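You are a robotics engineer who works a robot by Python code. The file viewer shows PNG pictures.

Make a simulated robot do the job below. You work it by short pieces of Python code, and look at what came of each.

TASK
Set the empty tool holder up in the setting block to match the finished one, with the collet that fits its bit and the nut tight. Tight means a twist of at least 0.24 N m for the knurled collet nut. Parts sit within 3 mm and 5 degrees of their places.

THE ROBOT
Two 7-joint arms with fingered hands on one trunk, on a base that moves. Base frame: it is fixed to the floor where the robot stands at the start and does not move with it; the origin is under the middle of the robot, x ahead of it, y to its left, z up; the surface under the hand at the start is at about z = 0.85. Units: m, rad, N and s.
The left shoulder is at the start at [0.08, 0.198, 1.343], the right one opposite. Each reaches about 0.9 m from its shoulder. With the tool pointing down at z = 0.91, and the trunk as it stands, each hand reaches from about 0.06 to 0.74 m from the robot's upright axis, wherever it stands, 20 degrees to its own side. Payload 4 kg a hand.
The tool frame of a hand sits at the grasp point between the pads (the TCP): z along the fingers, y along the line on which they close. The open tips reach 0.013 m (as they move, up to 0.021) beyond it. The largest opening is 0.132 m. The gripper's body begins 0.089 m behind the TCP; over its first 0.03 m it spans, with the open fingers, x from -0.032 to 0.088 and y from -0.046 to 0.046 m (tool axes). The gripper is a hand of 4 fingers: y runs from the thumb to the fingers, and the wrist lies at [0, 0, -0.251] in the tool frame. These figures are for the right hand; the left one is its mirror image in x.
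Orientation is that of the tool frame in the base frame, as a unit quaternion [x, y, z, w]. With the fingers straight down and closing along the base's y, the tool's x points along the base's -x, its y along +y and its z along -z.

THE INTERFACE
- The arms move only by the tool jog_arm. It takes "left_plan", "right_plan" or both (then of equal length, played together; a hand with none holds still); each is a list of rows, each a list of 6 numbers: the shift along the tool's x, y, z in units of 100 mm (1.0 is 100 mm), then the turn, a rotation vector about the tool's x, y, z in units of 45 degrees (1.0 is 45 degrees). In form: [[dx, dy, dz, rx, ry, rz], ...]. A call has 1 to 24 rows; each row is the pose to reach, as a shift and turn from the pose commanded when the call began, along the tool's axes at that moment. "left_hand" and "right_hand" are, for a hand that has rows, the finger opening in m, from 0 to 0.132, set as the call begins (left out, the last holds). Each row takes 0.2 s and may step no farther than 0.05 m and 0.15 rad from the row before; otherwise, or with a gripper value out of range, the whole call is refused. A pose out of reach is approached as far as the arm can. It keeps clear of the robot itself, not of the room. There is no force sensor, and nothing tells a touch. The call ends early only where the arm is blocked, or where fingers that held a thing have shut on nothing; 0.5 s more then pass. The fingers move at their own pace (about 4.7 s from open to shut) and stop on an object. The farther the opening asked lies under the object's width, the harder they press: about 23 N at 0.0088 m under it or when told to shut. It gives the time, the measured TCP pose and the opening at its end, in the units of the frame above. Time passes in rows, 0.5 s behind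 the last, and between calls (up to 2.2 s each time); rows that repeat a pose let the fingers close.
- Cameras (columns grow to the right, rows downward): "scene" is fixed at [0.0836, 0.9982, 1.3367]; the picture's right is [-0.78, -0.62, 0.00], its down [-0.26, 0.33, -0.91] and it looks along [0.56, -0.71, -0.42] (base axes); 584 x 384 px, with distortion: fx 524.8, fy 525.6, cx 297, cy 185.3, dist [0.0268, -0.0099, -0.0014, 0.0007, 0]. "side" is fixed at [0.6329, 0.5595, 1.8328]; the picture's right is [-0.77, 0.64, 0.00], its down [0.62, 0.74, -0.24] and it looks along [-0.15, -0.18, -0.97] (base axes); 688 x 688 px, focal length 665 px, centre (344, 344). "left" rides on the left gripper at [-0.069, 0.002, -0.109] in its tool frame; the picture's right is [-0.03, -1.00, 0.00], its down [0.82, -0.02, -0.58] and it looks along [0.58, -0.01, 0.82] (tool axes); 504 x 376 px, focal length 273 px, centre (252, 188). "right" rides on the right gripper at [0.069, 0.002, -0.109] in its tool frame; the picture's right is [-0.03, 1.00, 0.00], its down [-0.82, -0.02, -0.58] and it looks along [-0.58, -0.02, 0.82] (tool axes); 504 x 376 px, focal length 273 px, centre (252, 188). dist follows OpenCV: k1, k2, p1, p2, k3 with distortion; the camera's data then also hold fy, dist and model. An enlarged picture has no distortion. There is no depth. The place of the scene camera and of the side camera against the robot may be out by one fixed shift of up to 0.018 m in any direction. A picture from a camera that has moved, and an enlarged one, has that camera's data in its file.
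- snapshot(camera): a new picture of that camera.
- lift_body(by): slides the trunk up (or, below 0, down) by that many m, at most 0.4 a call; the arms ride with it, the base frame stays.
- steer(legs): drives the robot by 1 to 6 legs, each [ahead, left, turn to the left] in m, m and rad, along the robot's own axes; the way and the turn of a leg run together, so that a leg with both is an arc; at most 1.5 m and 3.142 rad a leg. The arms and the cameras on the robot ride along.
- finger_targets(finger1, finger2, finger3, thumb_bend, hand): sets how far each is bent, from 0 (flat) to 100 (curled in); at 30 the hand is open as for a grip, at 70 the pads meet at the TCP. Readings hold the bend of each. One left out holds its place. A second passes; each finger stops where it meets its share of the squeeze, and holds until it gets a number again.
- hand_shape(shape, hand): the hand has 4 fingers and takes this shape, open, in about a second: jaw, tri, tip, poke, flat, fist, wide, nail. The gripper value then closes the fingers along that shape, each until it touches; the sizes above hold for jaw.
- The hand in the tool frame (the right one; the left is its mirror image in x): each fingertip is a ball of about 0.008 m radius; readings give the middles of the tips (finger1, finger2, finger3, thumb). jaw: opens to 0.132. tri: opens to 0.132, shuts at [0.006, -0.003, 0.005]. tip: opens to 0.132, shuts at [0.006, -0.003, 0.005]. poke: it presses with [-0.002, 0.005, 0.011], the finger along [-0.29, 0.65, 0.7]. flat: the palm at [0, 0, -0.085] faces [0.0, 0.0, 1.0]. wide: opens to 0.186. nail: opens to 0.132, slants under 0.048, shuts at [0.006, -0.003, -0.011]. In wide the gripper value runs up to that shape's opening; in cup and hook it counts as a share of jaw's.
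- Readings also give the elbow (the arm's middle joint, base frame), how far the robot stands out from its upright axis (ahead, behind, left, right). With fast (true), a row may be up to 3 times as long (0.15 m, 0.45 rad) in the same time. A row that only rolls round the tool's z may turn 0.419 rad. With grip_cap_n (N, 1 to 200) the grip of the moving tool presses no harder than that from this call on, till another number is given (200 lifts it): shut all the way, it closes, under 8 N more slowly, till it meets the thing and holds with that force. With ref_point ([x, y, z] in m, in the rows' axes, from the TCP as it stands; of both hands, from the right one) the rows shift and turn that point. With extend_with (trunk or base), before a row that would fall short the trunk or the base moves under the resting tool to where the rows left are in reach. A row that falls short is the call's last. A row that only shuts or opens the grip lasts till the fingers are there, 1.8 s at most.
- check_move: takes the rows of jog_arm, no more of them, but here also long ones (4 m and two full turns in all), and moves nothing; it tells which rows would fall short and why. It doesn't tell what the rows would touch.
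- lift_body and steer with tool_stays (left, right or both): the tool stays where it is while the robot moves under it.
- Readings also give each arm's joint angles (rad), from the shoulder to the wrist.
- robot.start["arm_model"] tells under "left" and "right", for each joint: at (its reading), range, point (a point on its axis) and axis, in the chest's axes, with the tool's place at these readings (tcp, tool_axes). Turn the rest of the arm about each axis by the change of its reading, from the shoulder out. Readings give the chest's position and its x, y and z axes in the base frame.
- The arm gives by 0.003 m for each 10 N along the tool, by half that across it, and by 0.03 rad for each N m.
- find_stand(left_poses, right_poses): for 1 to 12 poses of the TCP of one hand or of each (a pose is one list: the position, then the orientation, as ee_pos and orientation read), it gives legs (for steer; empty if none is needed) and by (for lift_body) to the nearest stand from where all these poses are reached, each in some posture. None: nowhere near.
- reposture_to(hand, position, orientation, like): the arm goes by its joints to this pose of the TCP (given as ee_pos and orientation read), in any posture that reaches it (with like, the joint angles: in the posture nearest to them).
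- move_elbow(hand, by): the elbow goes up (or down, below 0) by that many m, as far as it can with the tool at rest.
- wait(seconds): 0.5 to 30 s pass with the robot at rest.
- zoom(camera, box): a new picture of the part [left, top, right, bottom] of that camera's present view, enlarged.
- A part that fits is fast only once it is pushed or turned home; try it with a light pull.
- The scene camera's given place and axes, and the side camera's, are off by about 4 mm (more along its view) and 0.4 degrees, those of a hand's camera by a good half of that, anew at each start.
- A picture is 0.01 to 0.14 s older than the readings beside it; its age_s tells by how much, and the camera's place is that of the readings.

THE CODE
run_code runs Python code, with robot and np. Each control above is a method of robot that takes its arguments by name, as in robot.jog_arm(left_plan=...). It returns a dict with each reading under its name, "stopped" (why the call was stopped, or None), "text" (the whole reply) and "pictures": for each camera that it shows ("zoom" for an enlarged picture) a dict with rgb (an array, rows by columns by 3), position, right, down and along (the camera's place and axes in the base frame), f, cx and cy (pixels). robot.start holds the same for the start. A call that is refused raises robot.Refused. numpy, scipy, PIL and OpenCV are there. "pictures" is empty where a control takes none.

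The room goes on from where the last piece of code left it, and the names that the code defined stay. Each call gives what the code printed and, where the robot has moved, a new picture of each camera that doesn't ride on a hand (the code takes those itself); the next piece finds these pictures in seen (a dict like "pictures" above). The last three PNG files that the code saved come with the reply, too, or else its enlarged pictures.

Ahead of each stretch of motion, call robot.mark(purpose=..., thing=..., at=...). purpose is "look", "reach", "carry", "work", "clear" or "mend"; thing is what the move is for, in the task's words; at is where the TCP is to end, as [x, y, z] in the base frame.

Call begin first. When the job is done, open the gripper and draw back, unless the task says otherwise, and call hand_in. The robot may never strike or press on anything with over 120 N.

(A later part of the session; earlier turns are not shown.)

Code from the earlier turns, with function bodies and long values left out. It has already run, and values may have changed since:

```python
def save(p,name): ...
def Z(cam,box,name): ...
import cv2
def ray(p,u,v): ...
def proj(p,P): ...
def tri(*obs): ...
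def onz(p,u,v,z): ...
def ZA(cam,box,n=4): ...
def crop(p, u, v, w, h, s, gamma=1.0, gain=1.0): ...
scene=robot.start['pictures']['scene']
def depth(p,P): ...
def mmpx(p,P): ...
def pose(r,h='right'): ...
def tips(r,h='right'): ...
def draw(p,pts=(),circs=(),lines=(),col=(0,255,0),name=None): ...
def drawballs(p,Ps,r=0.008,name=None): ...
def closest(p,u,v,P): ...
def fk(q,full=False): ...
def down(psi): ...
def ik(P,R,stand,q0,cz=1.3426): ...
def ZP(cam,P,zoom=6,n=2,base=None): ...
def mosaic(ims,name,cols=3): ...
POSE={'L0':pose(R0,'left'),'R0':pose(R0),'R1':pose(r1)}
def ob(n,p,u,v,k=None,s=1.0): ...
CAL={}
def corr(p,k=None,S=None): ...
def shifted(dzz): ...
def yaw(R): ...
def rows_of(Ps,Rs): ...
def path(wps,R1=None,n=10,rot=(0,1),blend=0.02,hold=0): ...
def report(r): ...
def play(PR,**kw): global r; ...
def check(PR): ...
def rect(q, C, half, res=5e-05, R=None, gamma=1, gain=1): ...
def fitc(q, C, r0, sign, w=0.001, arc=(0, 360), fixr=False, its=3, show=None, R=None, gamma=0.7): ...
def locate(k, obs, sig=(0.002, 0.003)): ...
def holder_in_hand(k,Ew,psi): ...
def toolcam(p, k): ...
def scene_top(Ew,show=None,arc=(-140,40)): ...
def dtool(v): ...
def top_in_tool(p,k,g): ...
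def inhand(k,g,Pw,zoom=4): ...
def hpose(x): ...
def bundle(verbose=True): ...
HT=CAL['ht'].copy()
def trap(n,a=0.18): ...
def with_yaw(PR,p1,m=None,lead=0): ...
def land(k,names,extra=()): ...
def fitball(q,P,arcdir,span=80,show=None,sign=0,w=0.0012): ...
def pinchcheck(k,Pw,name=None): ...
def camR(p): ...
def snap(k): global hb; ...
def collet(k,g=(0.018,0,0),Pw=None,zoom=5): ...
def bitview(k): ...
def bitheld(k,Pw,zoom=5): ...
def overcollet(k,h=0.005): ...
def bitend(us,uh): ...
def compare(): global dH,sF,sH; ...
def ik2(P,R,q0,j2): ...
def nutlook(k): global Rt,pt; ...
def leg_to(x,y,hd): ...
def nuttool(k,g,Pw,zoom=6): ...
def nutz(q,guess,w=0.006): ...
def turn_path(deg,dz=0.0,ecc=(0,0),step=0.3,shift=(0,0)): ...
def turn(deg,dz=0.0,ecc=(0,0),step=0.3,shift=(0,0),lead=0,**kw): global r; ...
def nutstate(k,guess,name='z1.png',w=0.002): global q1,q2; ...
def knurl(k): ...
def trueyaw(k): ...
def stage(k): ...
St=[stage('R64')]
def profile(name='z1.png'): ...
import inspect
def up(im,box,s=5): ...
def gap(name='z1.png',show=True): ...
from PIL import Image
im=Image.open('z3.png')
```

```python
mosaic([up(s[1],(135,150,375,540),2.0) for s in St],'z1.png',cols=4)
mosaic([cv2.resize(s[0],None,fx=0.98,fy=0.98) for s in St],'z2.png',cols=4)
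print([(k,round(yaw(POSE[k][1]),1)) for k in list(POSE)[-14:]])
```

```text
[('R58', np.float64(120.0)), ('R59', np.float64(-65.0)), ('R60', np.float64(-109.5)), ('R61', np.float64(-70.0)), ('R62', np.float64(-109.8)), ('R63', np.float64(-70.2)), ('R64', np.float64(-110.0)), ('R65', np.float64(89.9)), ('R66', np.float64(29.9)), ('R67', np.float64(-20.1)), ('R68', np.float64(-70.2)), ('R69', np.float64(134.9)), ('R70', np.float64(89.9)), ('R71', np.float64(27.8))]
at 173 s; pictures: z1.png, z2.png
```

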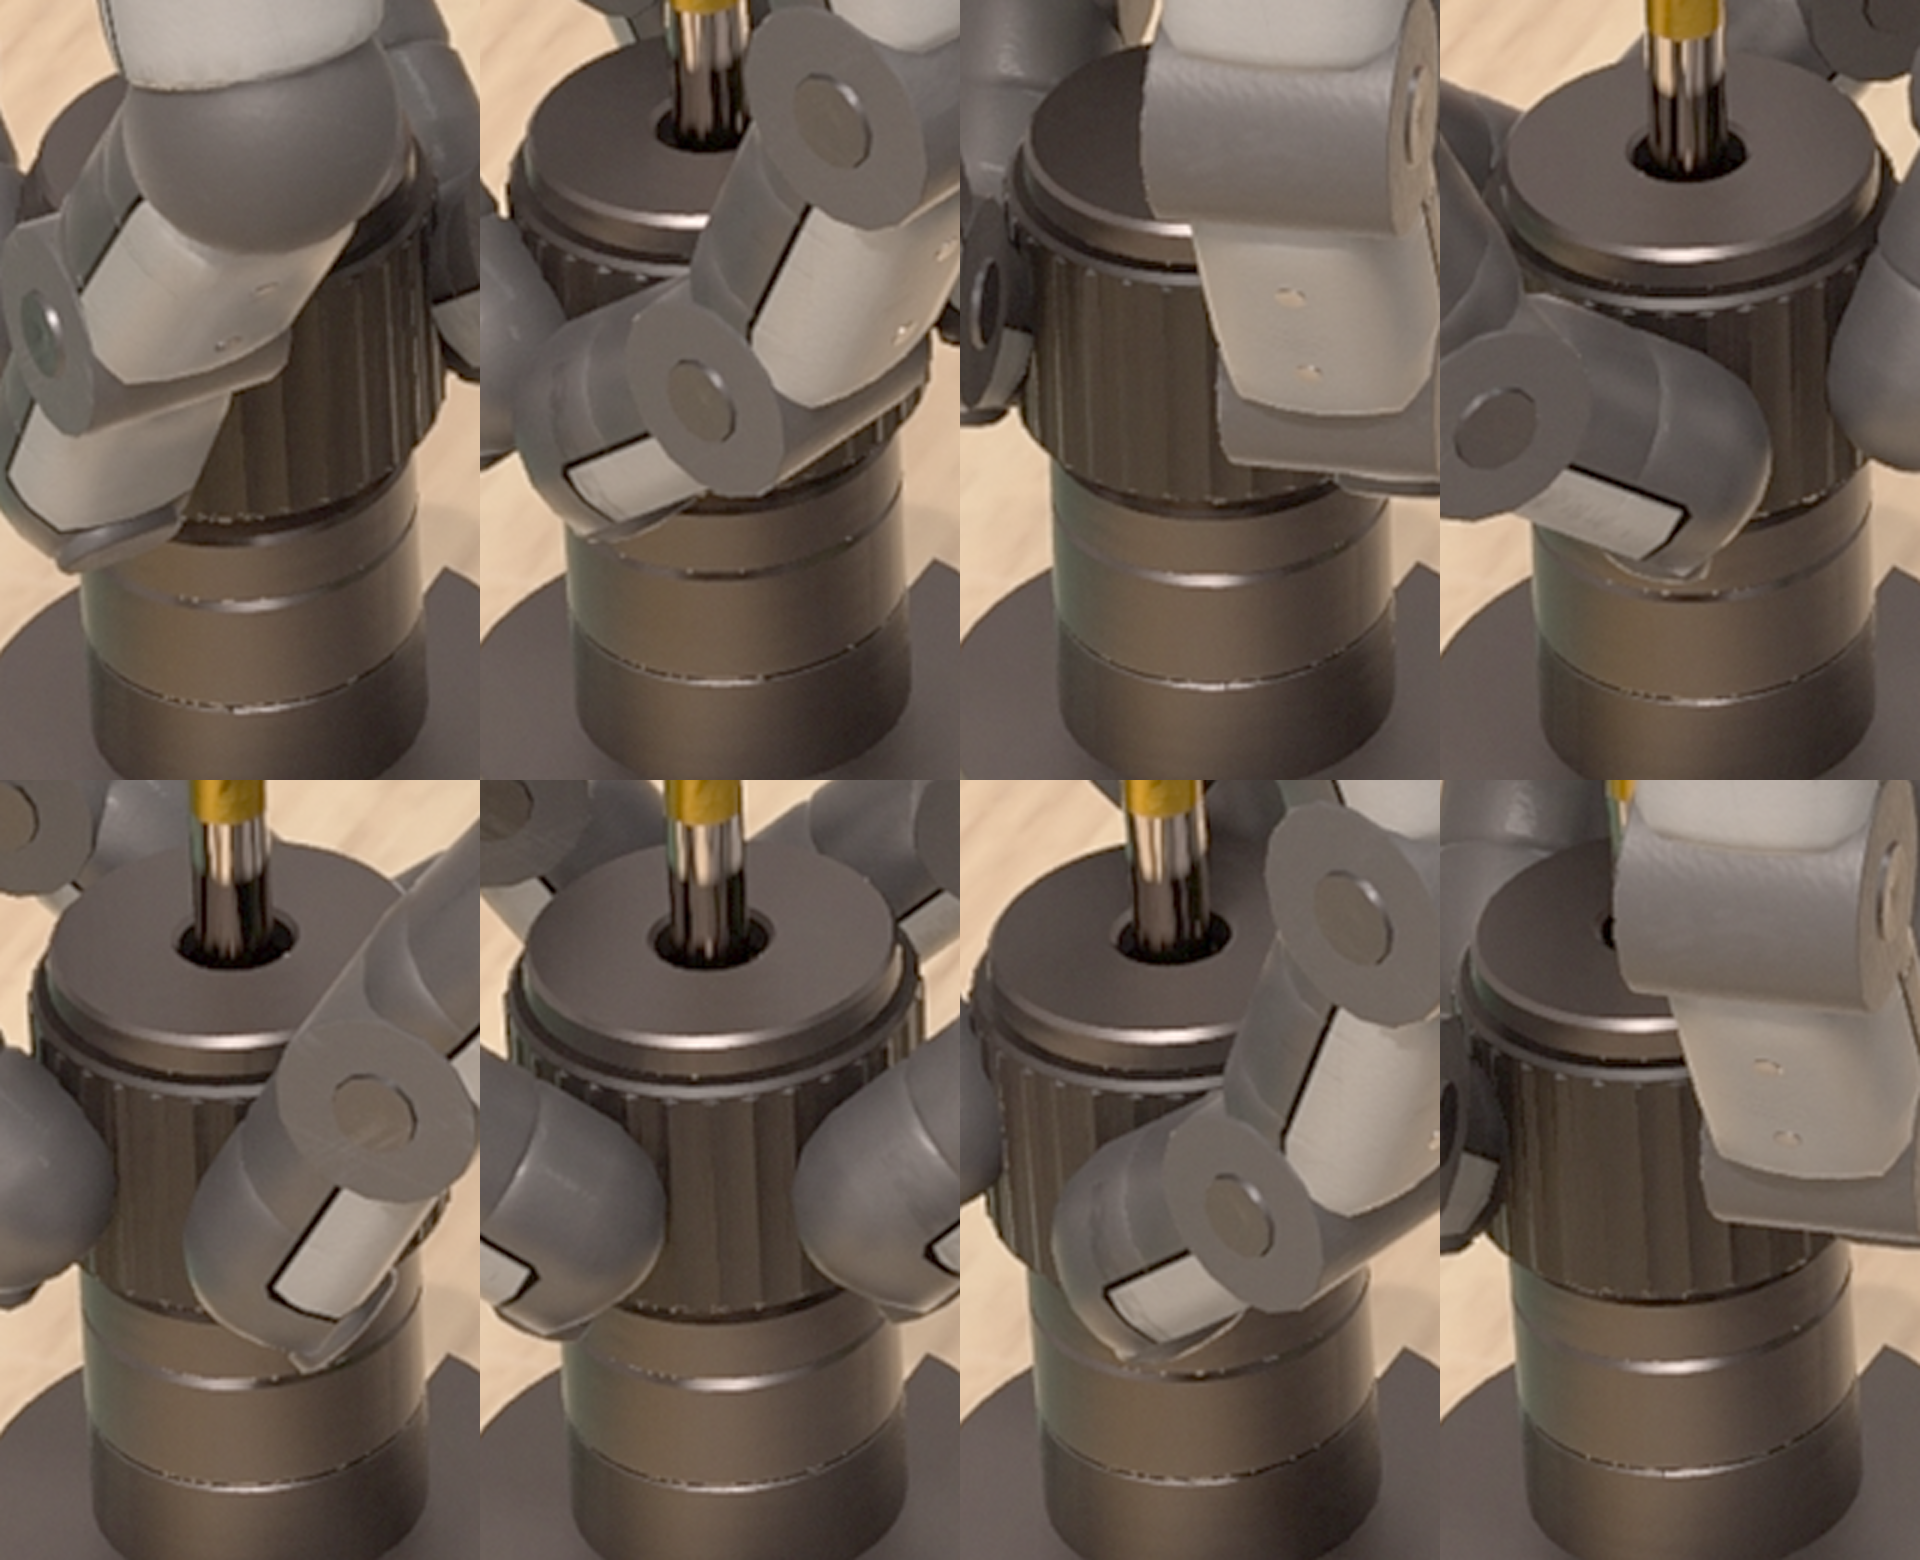

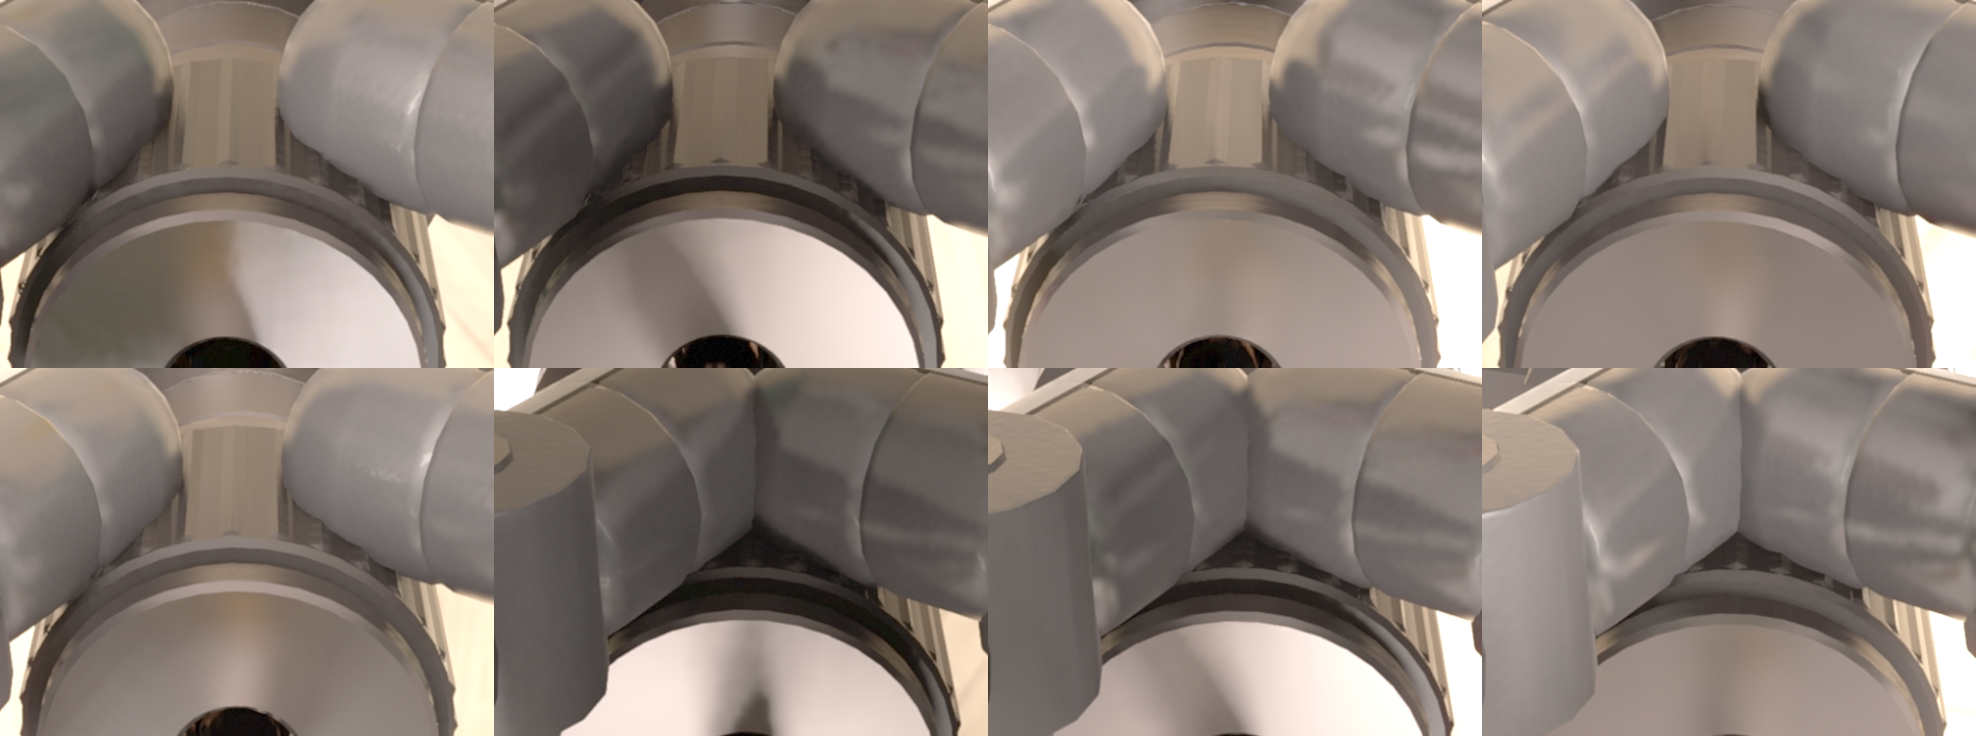

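```python
names=[(k,type(v).__name__,(list(v.keys())[:60] if isinstance(v,dict) and 'rgb' not in v else (np.shape(v['rgb']),np.round(v.get('position'),2),round(v['f'])) if isinstance(v,dict) else '')) for k,v in list(globals().items()) if isinstance(v,dict) and not k.startswith('_')]
for n in names:print(n)
import os;print(os.listdir('.'))
```

```text
ray([0.08, 1.  , 1.34]), 3162))
('d_nut', 'dict', ((688, 688, 3), array([0.63, 0.56, 1.83]), 4012))
('d_blk', 'dict', ((688, 688, 3), array([0.63, 0.56, 1.83]), 4012))
('d_emp', 'dict', ((688, 688, 3), array([0.63, 0.56, 1.83]), 4012))
('d_fin', 'dict', ((688, 688, 3), array([0.63, 0.56, 1.83]), 4012))
('T', 'dict', ['blk_top', 'key_far', 'key_near', 'scr1', 'scr2', 'scr3', 'emp_top', 'bit_black', 'bit_long', 'bit_short', 'hole_black', 'hole_long', 'hole_short', 'col_mid', 'col_big', 'col_small', 'fin_nut', 'fin_tip', 'nut_top', 'rscr1', 'rscr2'])
('hl', 'dict', ((376, 504, 3), array([0.24, 0.48, 1.09]), 273))
('hr', 'dict', ((376, 504, 3), array([0.53, 0.71, 1.2 ]), 273))
('c', 'dict', ((376, 504, 3), array([0.66, 0.57, 1.12]), 1631))
('sb', 'dict', ((385, 584, 3), array([0.08, 1.  , 1.34]), 3162))
('sf', 'dict', ((385, 584, 3), array([0.08, 1.  , 1.34]), 3175))
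('side', 'dict', ((688, 688, 3), array([0.63, 0.56, 1.83]), 665))
('scene', 'dict', ((384, 584, 3), array([0.08, 1.  , 1.34]), 525))
('sc', 'dict', ((385, 584, 3), array([0.08, 1.  , 1.34]), 3171))
('R0', 'dict', ['stopped', 'text', 'time', 'left_ee_pos', 'left_orientation', 'left_gripper_width', 'left_shape', 'left_bend', 'left_fingertips', 'left_joint angles', 'left_elbow', 'right_ee_pos', 'right_orientation', 'right_gripper_width', 'right_shape', 'right_bend', 'right_fingertips', 'right_joint angles', 'right_elbow', 'trunk travel left (down, up)', 'robot x, y, heading', 'stands out', 'chest position', 'chest axes', 'pictures', 'arm_model'])
('sl', 'dict', ((385, 584, 3), array([0.08, 1.  , 1.34]), 2136))
('dr', 'dict', ((688, 688, 3), array([0.63, 0.56, 1.83]), 4012))
('sr', 'dict', ((385, 584, 3), array([0.08, 1.  , 1.34]), 3170))
('AM', 'dict', ['at', 'range', 'point', 'axis', 'slides', 'tcp', 'tool_axes'])
('r', 'dict', ['stopped', 'text', 'time', 'left_ee_pos', 'left_orientation', 'left_gripper_width', 'left_shape', 'left_bend', 'left_fingertips', 'left_joint angles', 'left_elbow', 'right_ee_pos', 'right_orientation', 'right_gripper_width', 'right_shape', 'right_bend', 'right_fingertips', 'right_joint angles', 'right_elbow', "right joints allow a turn about the tool's z of", 'trunk travel left (down, up)', 'robot x, y, heading', 'stands out', 'chest position', 'chest axes', 'pictures'])
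('CAMSZ', 'dict', ['scene', 'side', 'right'])
('r1', 'dict', ['stopped', 'text', 'time', 'left_ee_pos', 'left_orientation', 'left_gripper_width', 'left_shape', 'left_bend', 'left_fingertips', 'left_joint angles', 'left_elbow', 'right_ee_pos', 'right_orientation', 'right_gripper_width', 'right_shape', 'right_bend', 'right_fingertips', 'right_joint angles', 'right_elbow', 'trunk travel left (down, up)', 'robot x, y, heading', 'stands out', 'chest position', 'chest axes', 'pictures'])
('hr1', 'dict', ((376, 504, 3), array([0.53, 0.71, 1.2 ]), 273))
('H1', 'dict', ['col_mid', 'col_big', 'col_small', 'fin_nut', 'rscr1', 'rscr2'])
('sr1', 'dict', ((385, 584, 3), array([0.08, 1.  , 1.34]), 2112))
('dr1', 'dict', ((688, 688, 3), array([0.63, 0.56, 1.83]), 3977))
('rs', 'dict', ((385, 584, 3), array([0.08, 1.  , 1.34]), 3166))
('POSE', 'dict', ['L0', 'R0', 'R1', 'R2', 'R3', 'R4', 'R5', 'R6', 'R7', 'R8', 'R9', 'R10', 'R11', 'R12', 'R13', 'R14', 'R15', 'R16', 'R17', 'R18', 'R19', 'R20', 'R21', 'R22', 'R23', 'R24', 'R25', 'R26', 'R27', 'R28', 'R29', 'R30', 'R31', 'R32', 'R33', 'R34', 'R35', 'R36', 'R37', 'R38', 'R39', 'R40', 'R41', 'R42', 'R43', 'R44', 'R45', 'R46', 'R47', 'R48', 'R49', 'R50', 'R51', 'R52', 'R53', 'R54', 'R55', 'R56', 'R57', 'R58'])
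('c1', 'dict', ((768, 800, 3), array([0.08, 1.  , 1.34]), 4224))
('HF0', 'dict', ['m1', 'm2', 'p1', 'p2', 'jm', 'jd', 'tip'])
('CAL', 'dict', ['shift', 'c_scene', 'c_side', 'c_right', 'e_L0', 'e_R0', 'e_R1', 'bit_black', 'bit_long', 'bit_short', 'blk_top', 'col_big', 'col_mid', 'col_small', 'emp_top', 'fin_nut', 'fin_tip', 'hole_black', 'hole_long', 'hole_short', 'nut_top', 'rc1', 'rc2', 'rscr1', 'rscr2', 'scr1', 'scr2', 'scr3', 'h_m1', 'h_m2', 'h_p1', 'h_p2', 'h_jm', 'h_jd', 'h_tip', 'e_R2', 'e_R3', 'e_R4', 'e_R5', 'e_R7', 'e_R20', 'ht', 'e_R23', 'e_R24', 'e_R25', 'e_R26', 'e_R27', 'e_R44', 'e_R45', 'e_R46', 'e_R47', 'e_R48', 'e_R49', 'e_R50', 'scr4', 'e_R54', 'e_R55'])
('S', 'dict', ['shift', 'c_scene', 'c_side', 'c_right', 'e_L0', 'e_R0', 'e_R1', 'bit_black', 'bit_long', 'bit_short', 'blk_top', 'col_big', 'col_mid', 'col_small', 'emp_top', 'fin_nut', 'fin_tip', 'hole_black', 'hole_long', 'hole_short', 'nut_top', 'rc1', 'rc2', 'rscr1', 'rscr2', 'scr1', 'scr2', 'scr3', 'h_m1', 'h_m2', 'h_p1', 'h_p2', 'h_jm', 'h_jd'])
('hb', 'dict', ((376, 504, 3), array([0.39, 0.6 , 1.09]), 273))
('r2', 'dict', ['stopped', 'text', 'time', 'left_ee_pos', 'left_orientation', 'left_gripper_width', 'left_shape', 'left_bend', 'left_fingertips', 'left_joint angles', 'left_elbow', 'right_ee_pos', 'right_orientation', 'right_gripper_width', 'right_shape', 'right_bend', 'right_fingertips', 'right_joint angles', 'right_elbow', "right joints allow a turn about the tool's z of", 'trunk travel left (down, up)', 'robot x, y, heading', 'stands out', 'chest position', 'chest axes', 'pictures'])
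('h2', 'dict', ((376, 504, 3), array([0.66, 0.57, 1.12]), 682))
('s2', 'dict', ((385, 584, 3), array([0.08, 1.  , 1.34]), 2620))
('q2', 'dict', ((752, 800, 3), array([ 0.06,  0.  , -0.1 ]), 1202))
('a2', 'dict', ((376, 504, 3), array([0.66, 0.58, 1.07]), 820))
('rr_', 'dict', ['stopped', 'text', 'time', 'left_ee_pos', 'left_orientation', 'left_gripper_width', 'left_shape', 'left_bend', 'left_fingertips', 'left_joint angles', 'left_elbow', 'right_ee_pos', 'right_orientation', 'right_gripper_width', 'right_shape', 'right_bend', 'right_fingertips', 'right_joint angles', 'right_elbow', "right joints allow a turn about the tool's z of", 'trunk travel left (down, up)', 'robot x, y, heading', 'stands out', 'chest position', 'chest axes', 'pictures'])
('a5', 'dict', ((376, 504, 3), array([0.66, 0.58, 1.07]), 820))
('hb5', 'dict', ((376, 504, 3), array([0.66, 0.58, 1.07]), 273))
('hb6', 'dict', ((376, 504, 3), array([0.66, 0.58, 1.09]), 273))
('s3', 'dict', ((385, 584, 3), array([0.08, 1.  , 1.34]), 2108))
('s4', 'dict', ((385, 584, 3), array([0.08, 1.  , 1.34]), 3166))
('a8', 'dict', ((376, 504, 3), array([0.67, 0.6 , 1.07]), 820))
('hb8', 'dict', ((376, 504, 3), array([0.67, 0.6 , 1.07]), 273))
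('qt', 'dict', ((752, 800, 3), array([ 0.06,  0.  , -0.1 ]), 1640))
('a11', 'dict', ((376, 504, 3), array([0.66, 0.58, 1.05]), 546))
('cs_', 'dict', ((768, 800, 3), array([0.08, 1.  , 1.32]), 5790))
('ch', 'dict', ((752, 800, 3), array([0.39, 0.61, 1.15]), 1093))
('so', 'OptimizeResult', ['x', 'cost', 'fun', 'jac', 'grad', 'optimality', 'active_mask', 'nfev', 'njev', 'status', 'message', 'success'])
('L23', 'dict', ['scr1', 'scr2', 'scr3', 'col_mid', 'col_big', 'hole_long', 'hole_short', 'ht'])
('r24', 'dict', ['stopped', 'text', 'time', 'left_ee_pos', 'left_orientation', 'left_gripper_width', 'left_shape', 'left_bend', 'left_fingertips', 'left_joint angles', 'left_elbow', 'right_ee_pos', 'right_orientation', 'right_gripper_width', 'right_shape', 'right_bend', 'right_fingertips', 'right_joint angles', 'right_elbow', "right joints allow a turn about the tool's z of", 'trunk travel left (down, up)', 'robot x, y, heading', 'stands out', 'chest position', 'chest axes', 'pictures'])
('L24', 'dict', ['scr2', 'col_mid', 'col_big', 'fin_nut'])
('sH', 'dict', ((385, 584, 3), array([0.08, 1.  , 1.34]), 3162))
('L', 'dict', ['col_mid', 'col_big', 'ht'])
('dH', 'dict', ((688, 688, 3), array([0.63, 0.56, 1.83]), 3977))
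('q1', 'dict', ((768, 800, 3), array([0.08, 1.  , 1.32]), 6324))
('q3', 'dict', ((752, 800, 3), array([0.66, 0.61, 1.05]), 1640))
('sF', 'dict', ((385, 584, 3), array([0.08, 1.  , 1.34]), 3171))
('qh', 'dict', ((376, 504, 3), array([0.48, 0.68, 1.15]), 273))
('qd', 'dict', ((750, 750, 3), array([0.63, 0.56, 1.82]), 9944))
['now.json', '.link', '.new', '.mark', '.shown', 'z3.png', 'z1.png', 'printed.txt', 'pics', 'z2.png']
at 173 s; pictures: none, as the robot has not moved
```

```python
ks=[n[0] for n in names if isinstance(n[2],tuple) and n[2][0][:2]==(385,584)]
print(ks)
ims=[]
for k in ks[:9]:
    im=np.ascontiguousarray(crop(globals()[k],292,192,584,384,1.1,0.6,1.3)['rgb'].astype(np.uint8));cv2.putText(im,k,(5,25),0,0.9,(255,0,0),2);ims.append(im)
mosaic(ims,'z1.png')
```

```text
['z1', 'z3', 's_fin', 's_emp', 's_bits', 's_col', 's_nut', 'sb', 'sf', 'sc', 'sl', 'sr', 'sr1', 'rs', 's2', 's3', 's4', 'sH', 'sF']
at 173 s; pictures: z1.png
```

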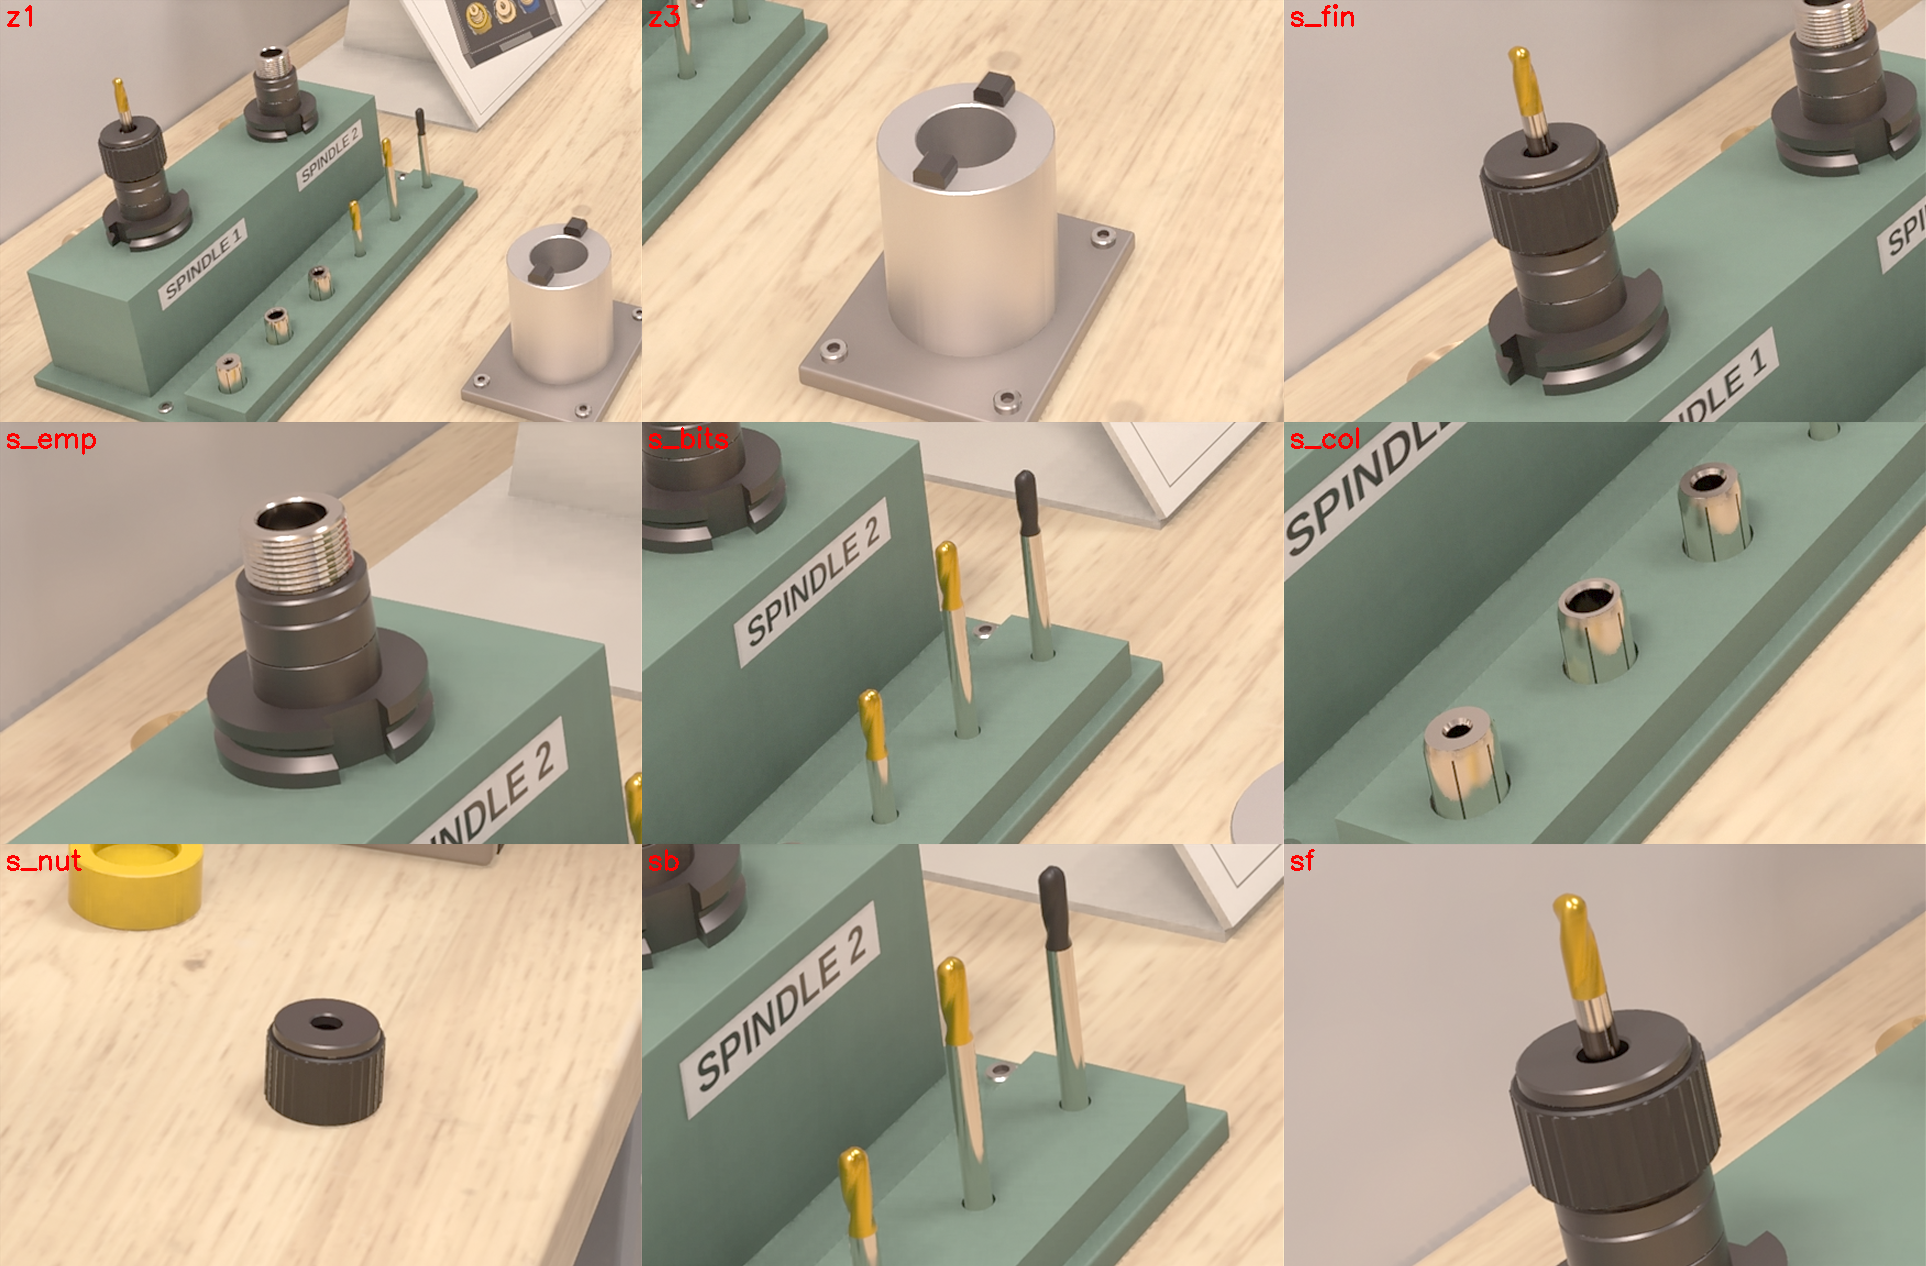

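```python
turn(50,-0.0004,(-0.0005,-0.0003),0.25)
St.append(stage('R72'))
mosaic([up(s[0],(340,190,504,376),3.5) for s in St[-3:]],'z2.png');mosaic([s[1] for s in St[-3:]],'z1.png')
```

```text
t 174.8 stopped None pos [0.4492 0.6279 0.9798] yaw -22.01 err mm [-1.   1.4 -3. ] rot err mrad [-6.3 -0.8 -0.2] open 0.005
   q [-0.569, 0.759, 0.148, 1.08, 2.046, 2.634, 1.752] chest z 1.3394 tips [[0.0177, 0.0062, 0.0036], [-0.0175, 0.0118, 0.0042], [-0.0178, -0.0133, 0.0052], [0.0184, -0.0049, 0.0042]] [71.0, 68.0, 68.0, 71.0]
["right joints allow a turn about the tool's z of: [1.222, -5.061]"]
  yaw lag mrad (np.float64(-3.2), 3)
at 175 s; pictures: scene, side, z2.png, z1.png
```

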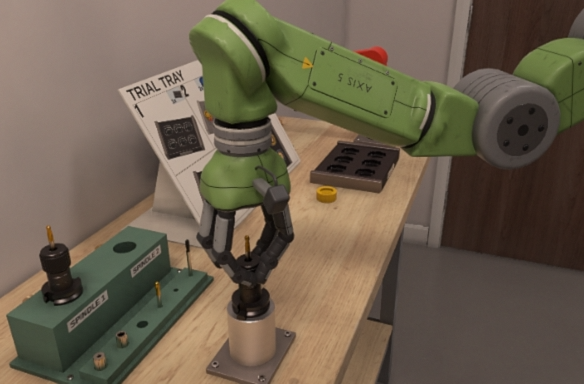

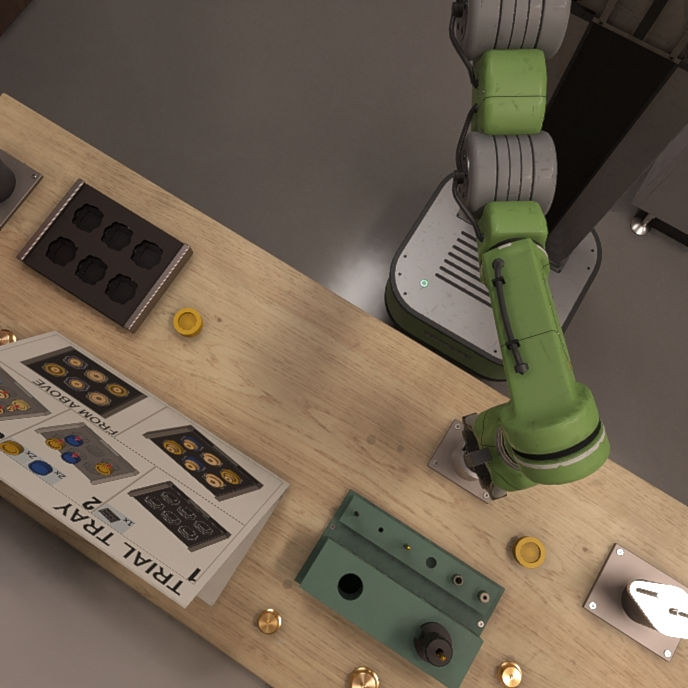

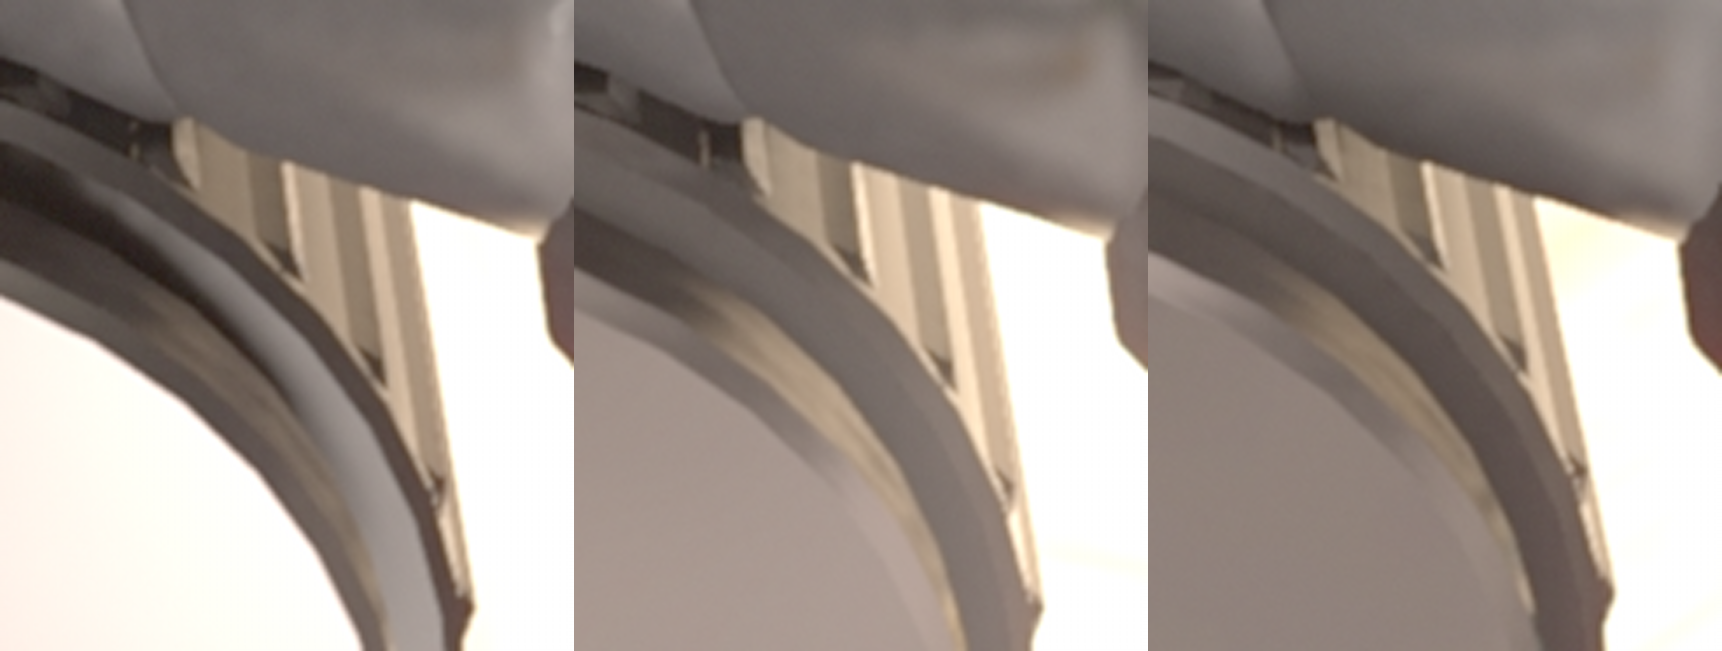

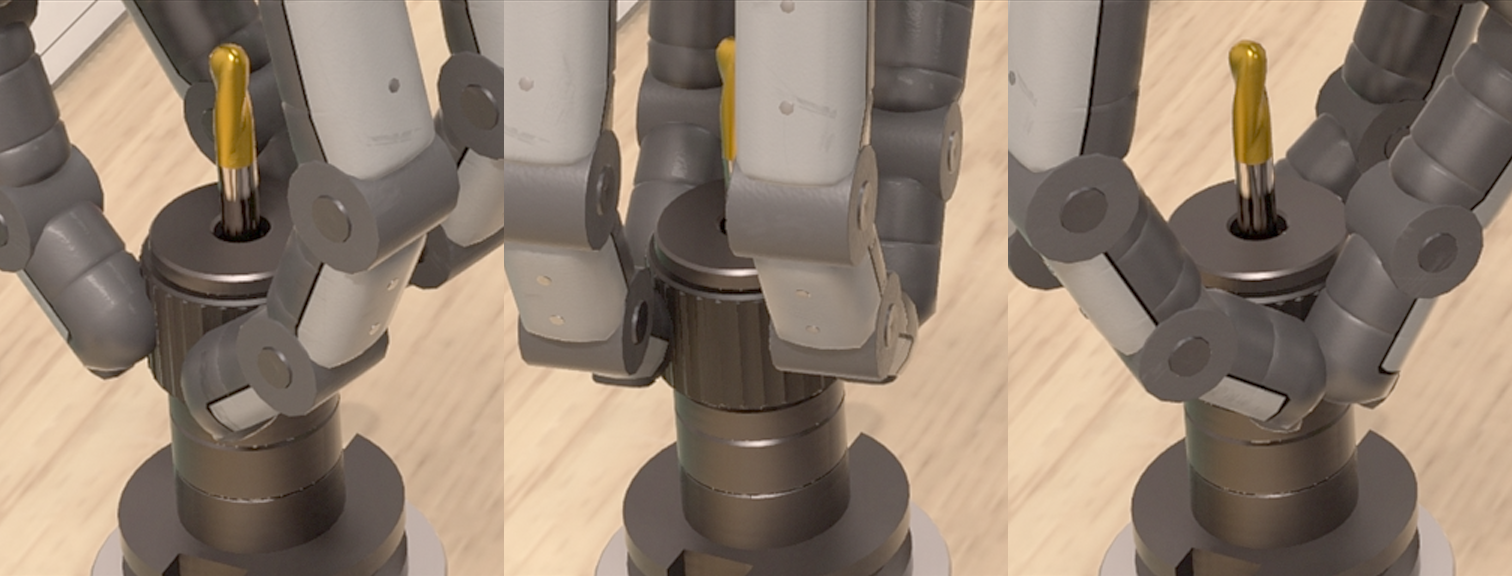

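```python
turn(50,-0.0002,(-0.0005,-0.0003),0.25)
St.append(stage('R73'))
mosaic([up(s[0],(340,190,504,376),3.5) for s in St[-3:]],'z2.png');mosaic([s[1] for s in St[-3:]],'z1.png')
```

```text
t 176.3 stopped None pos [0.4497 0.6276 0.9793] yaw -71.61 err mm [-1.   1.  -3.3] rot err mrad [-2.4 -3.2  6.8] open 0.0049
   q [-0.567, 0.801, 0.045, 1.155, 2.021, 2.663, 2.592] chest z 1.3415 tips [[0.0175, 0.0061, 0.003], [-0.0175, 0.0118, 0.0042], [-0.0179, -0.0123, 0.0037], [0.0184, -0.0049, 0.0042]] [71.0, 68.0, 68.0, 71.0]
["right joints allow a turn about the tool's z of: [0.349, -5.934]"]
  yaw lag mrad (np.float64(4.0), 2)
at 176 s; pictures: scene, side, z2.png, z1.png
```

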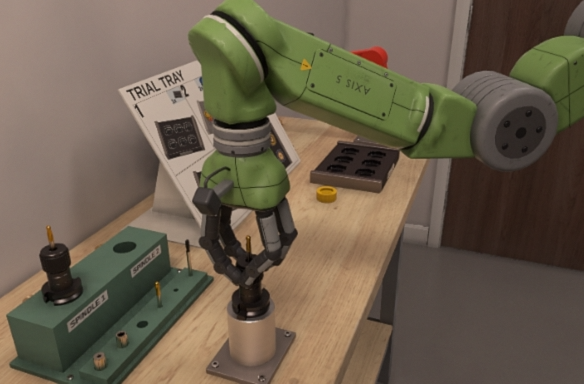

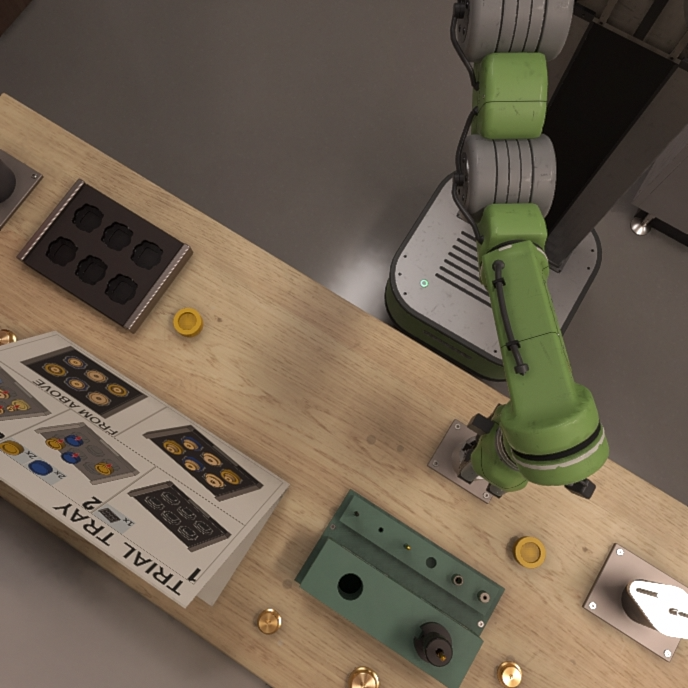

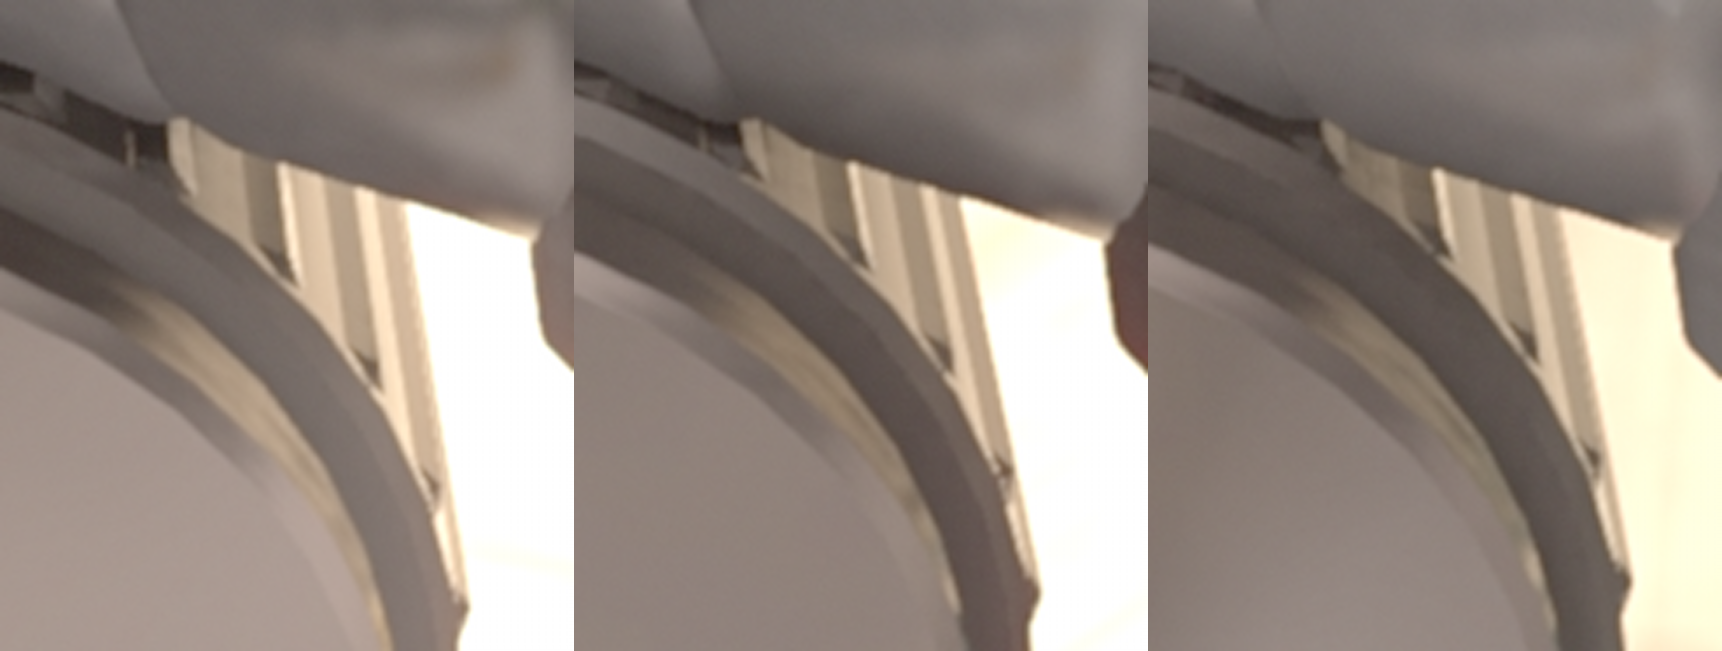

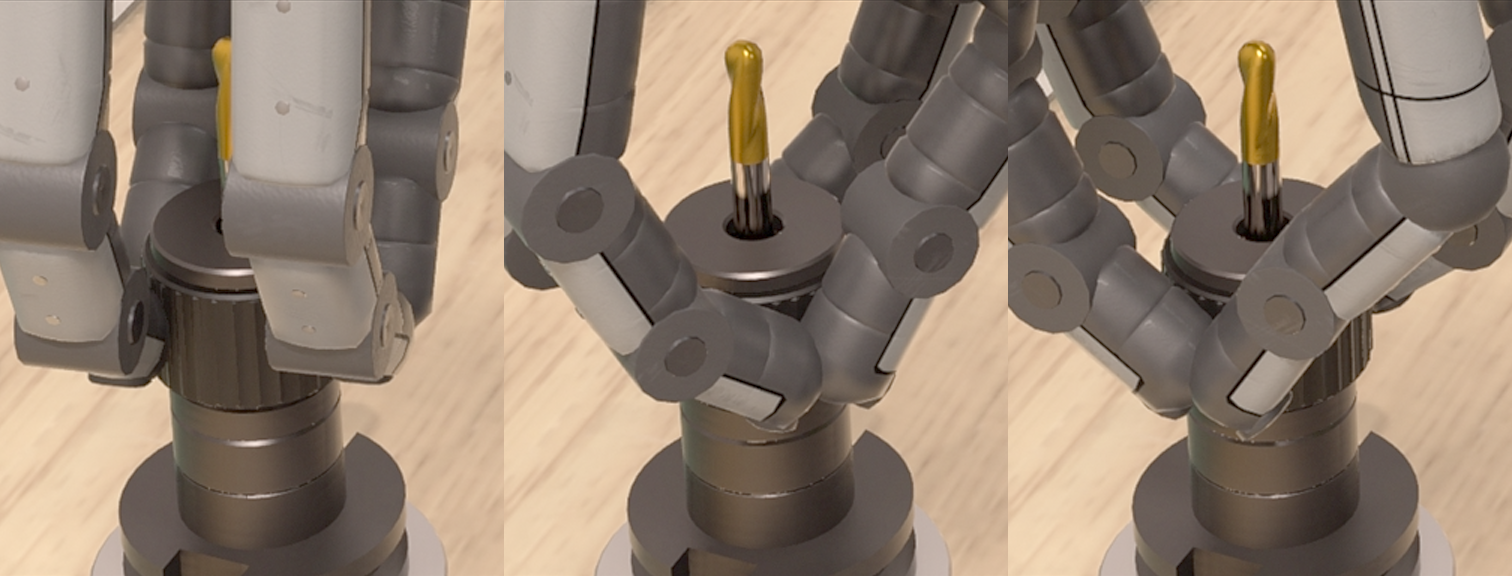

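```python
turn(16,-0.0001,(-0.0005,-0.0003),0.10)
St.append(stage('R74'))
mosaic([up(s[0],(340,190,504,376),3.5) for s in St[-3:]],'z2.png');mosaic([s[1] for s in St[-3:]],'z1.png');mosaic([s[0] for s in St[-3:]],'z3.png')
```

```text
t 177.7 stopped None pos [0.4501 0.6277 0.9817] yaw -87.57 err mm [-0.7  1.2 -0.8] rot err mrad [-4.3  1.3  7.5] open 0.0049
   q [-0.567, 0.822, 0.012, 1.164, 2.019, 2.665, 2.871] chest z 1.3415 tips [[0.0174, 0.0045, 0.0033], [-0.0175, 0.0118, 0.0042], [-0.0182, -0.011, 0.0042], [0.0184, -0.0049, 0.0042]] [72.0, 68.0, 69.0, 71.0]
["right joints allow a turn about the tool's z of: [0.0, -6.283]"]
  yaw lag mrad None
at 178 s; pictures: scene, side, z2.png, z1.png, z3.png
```

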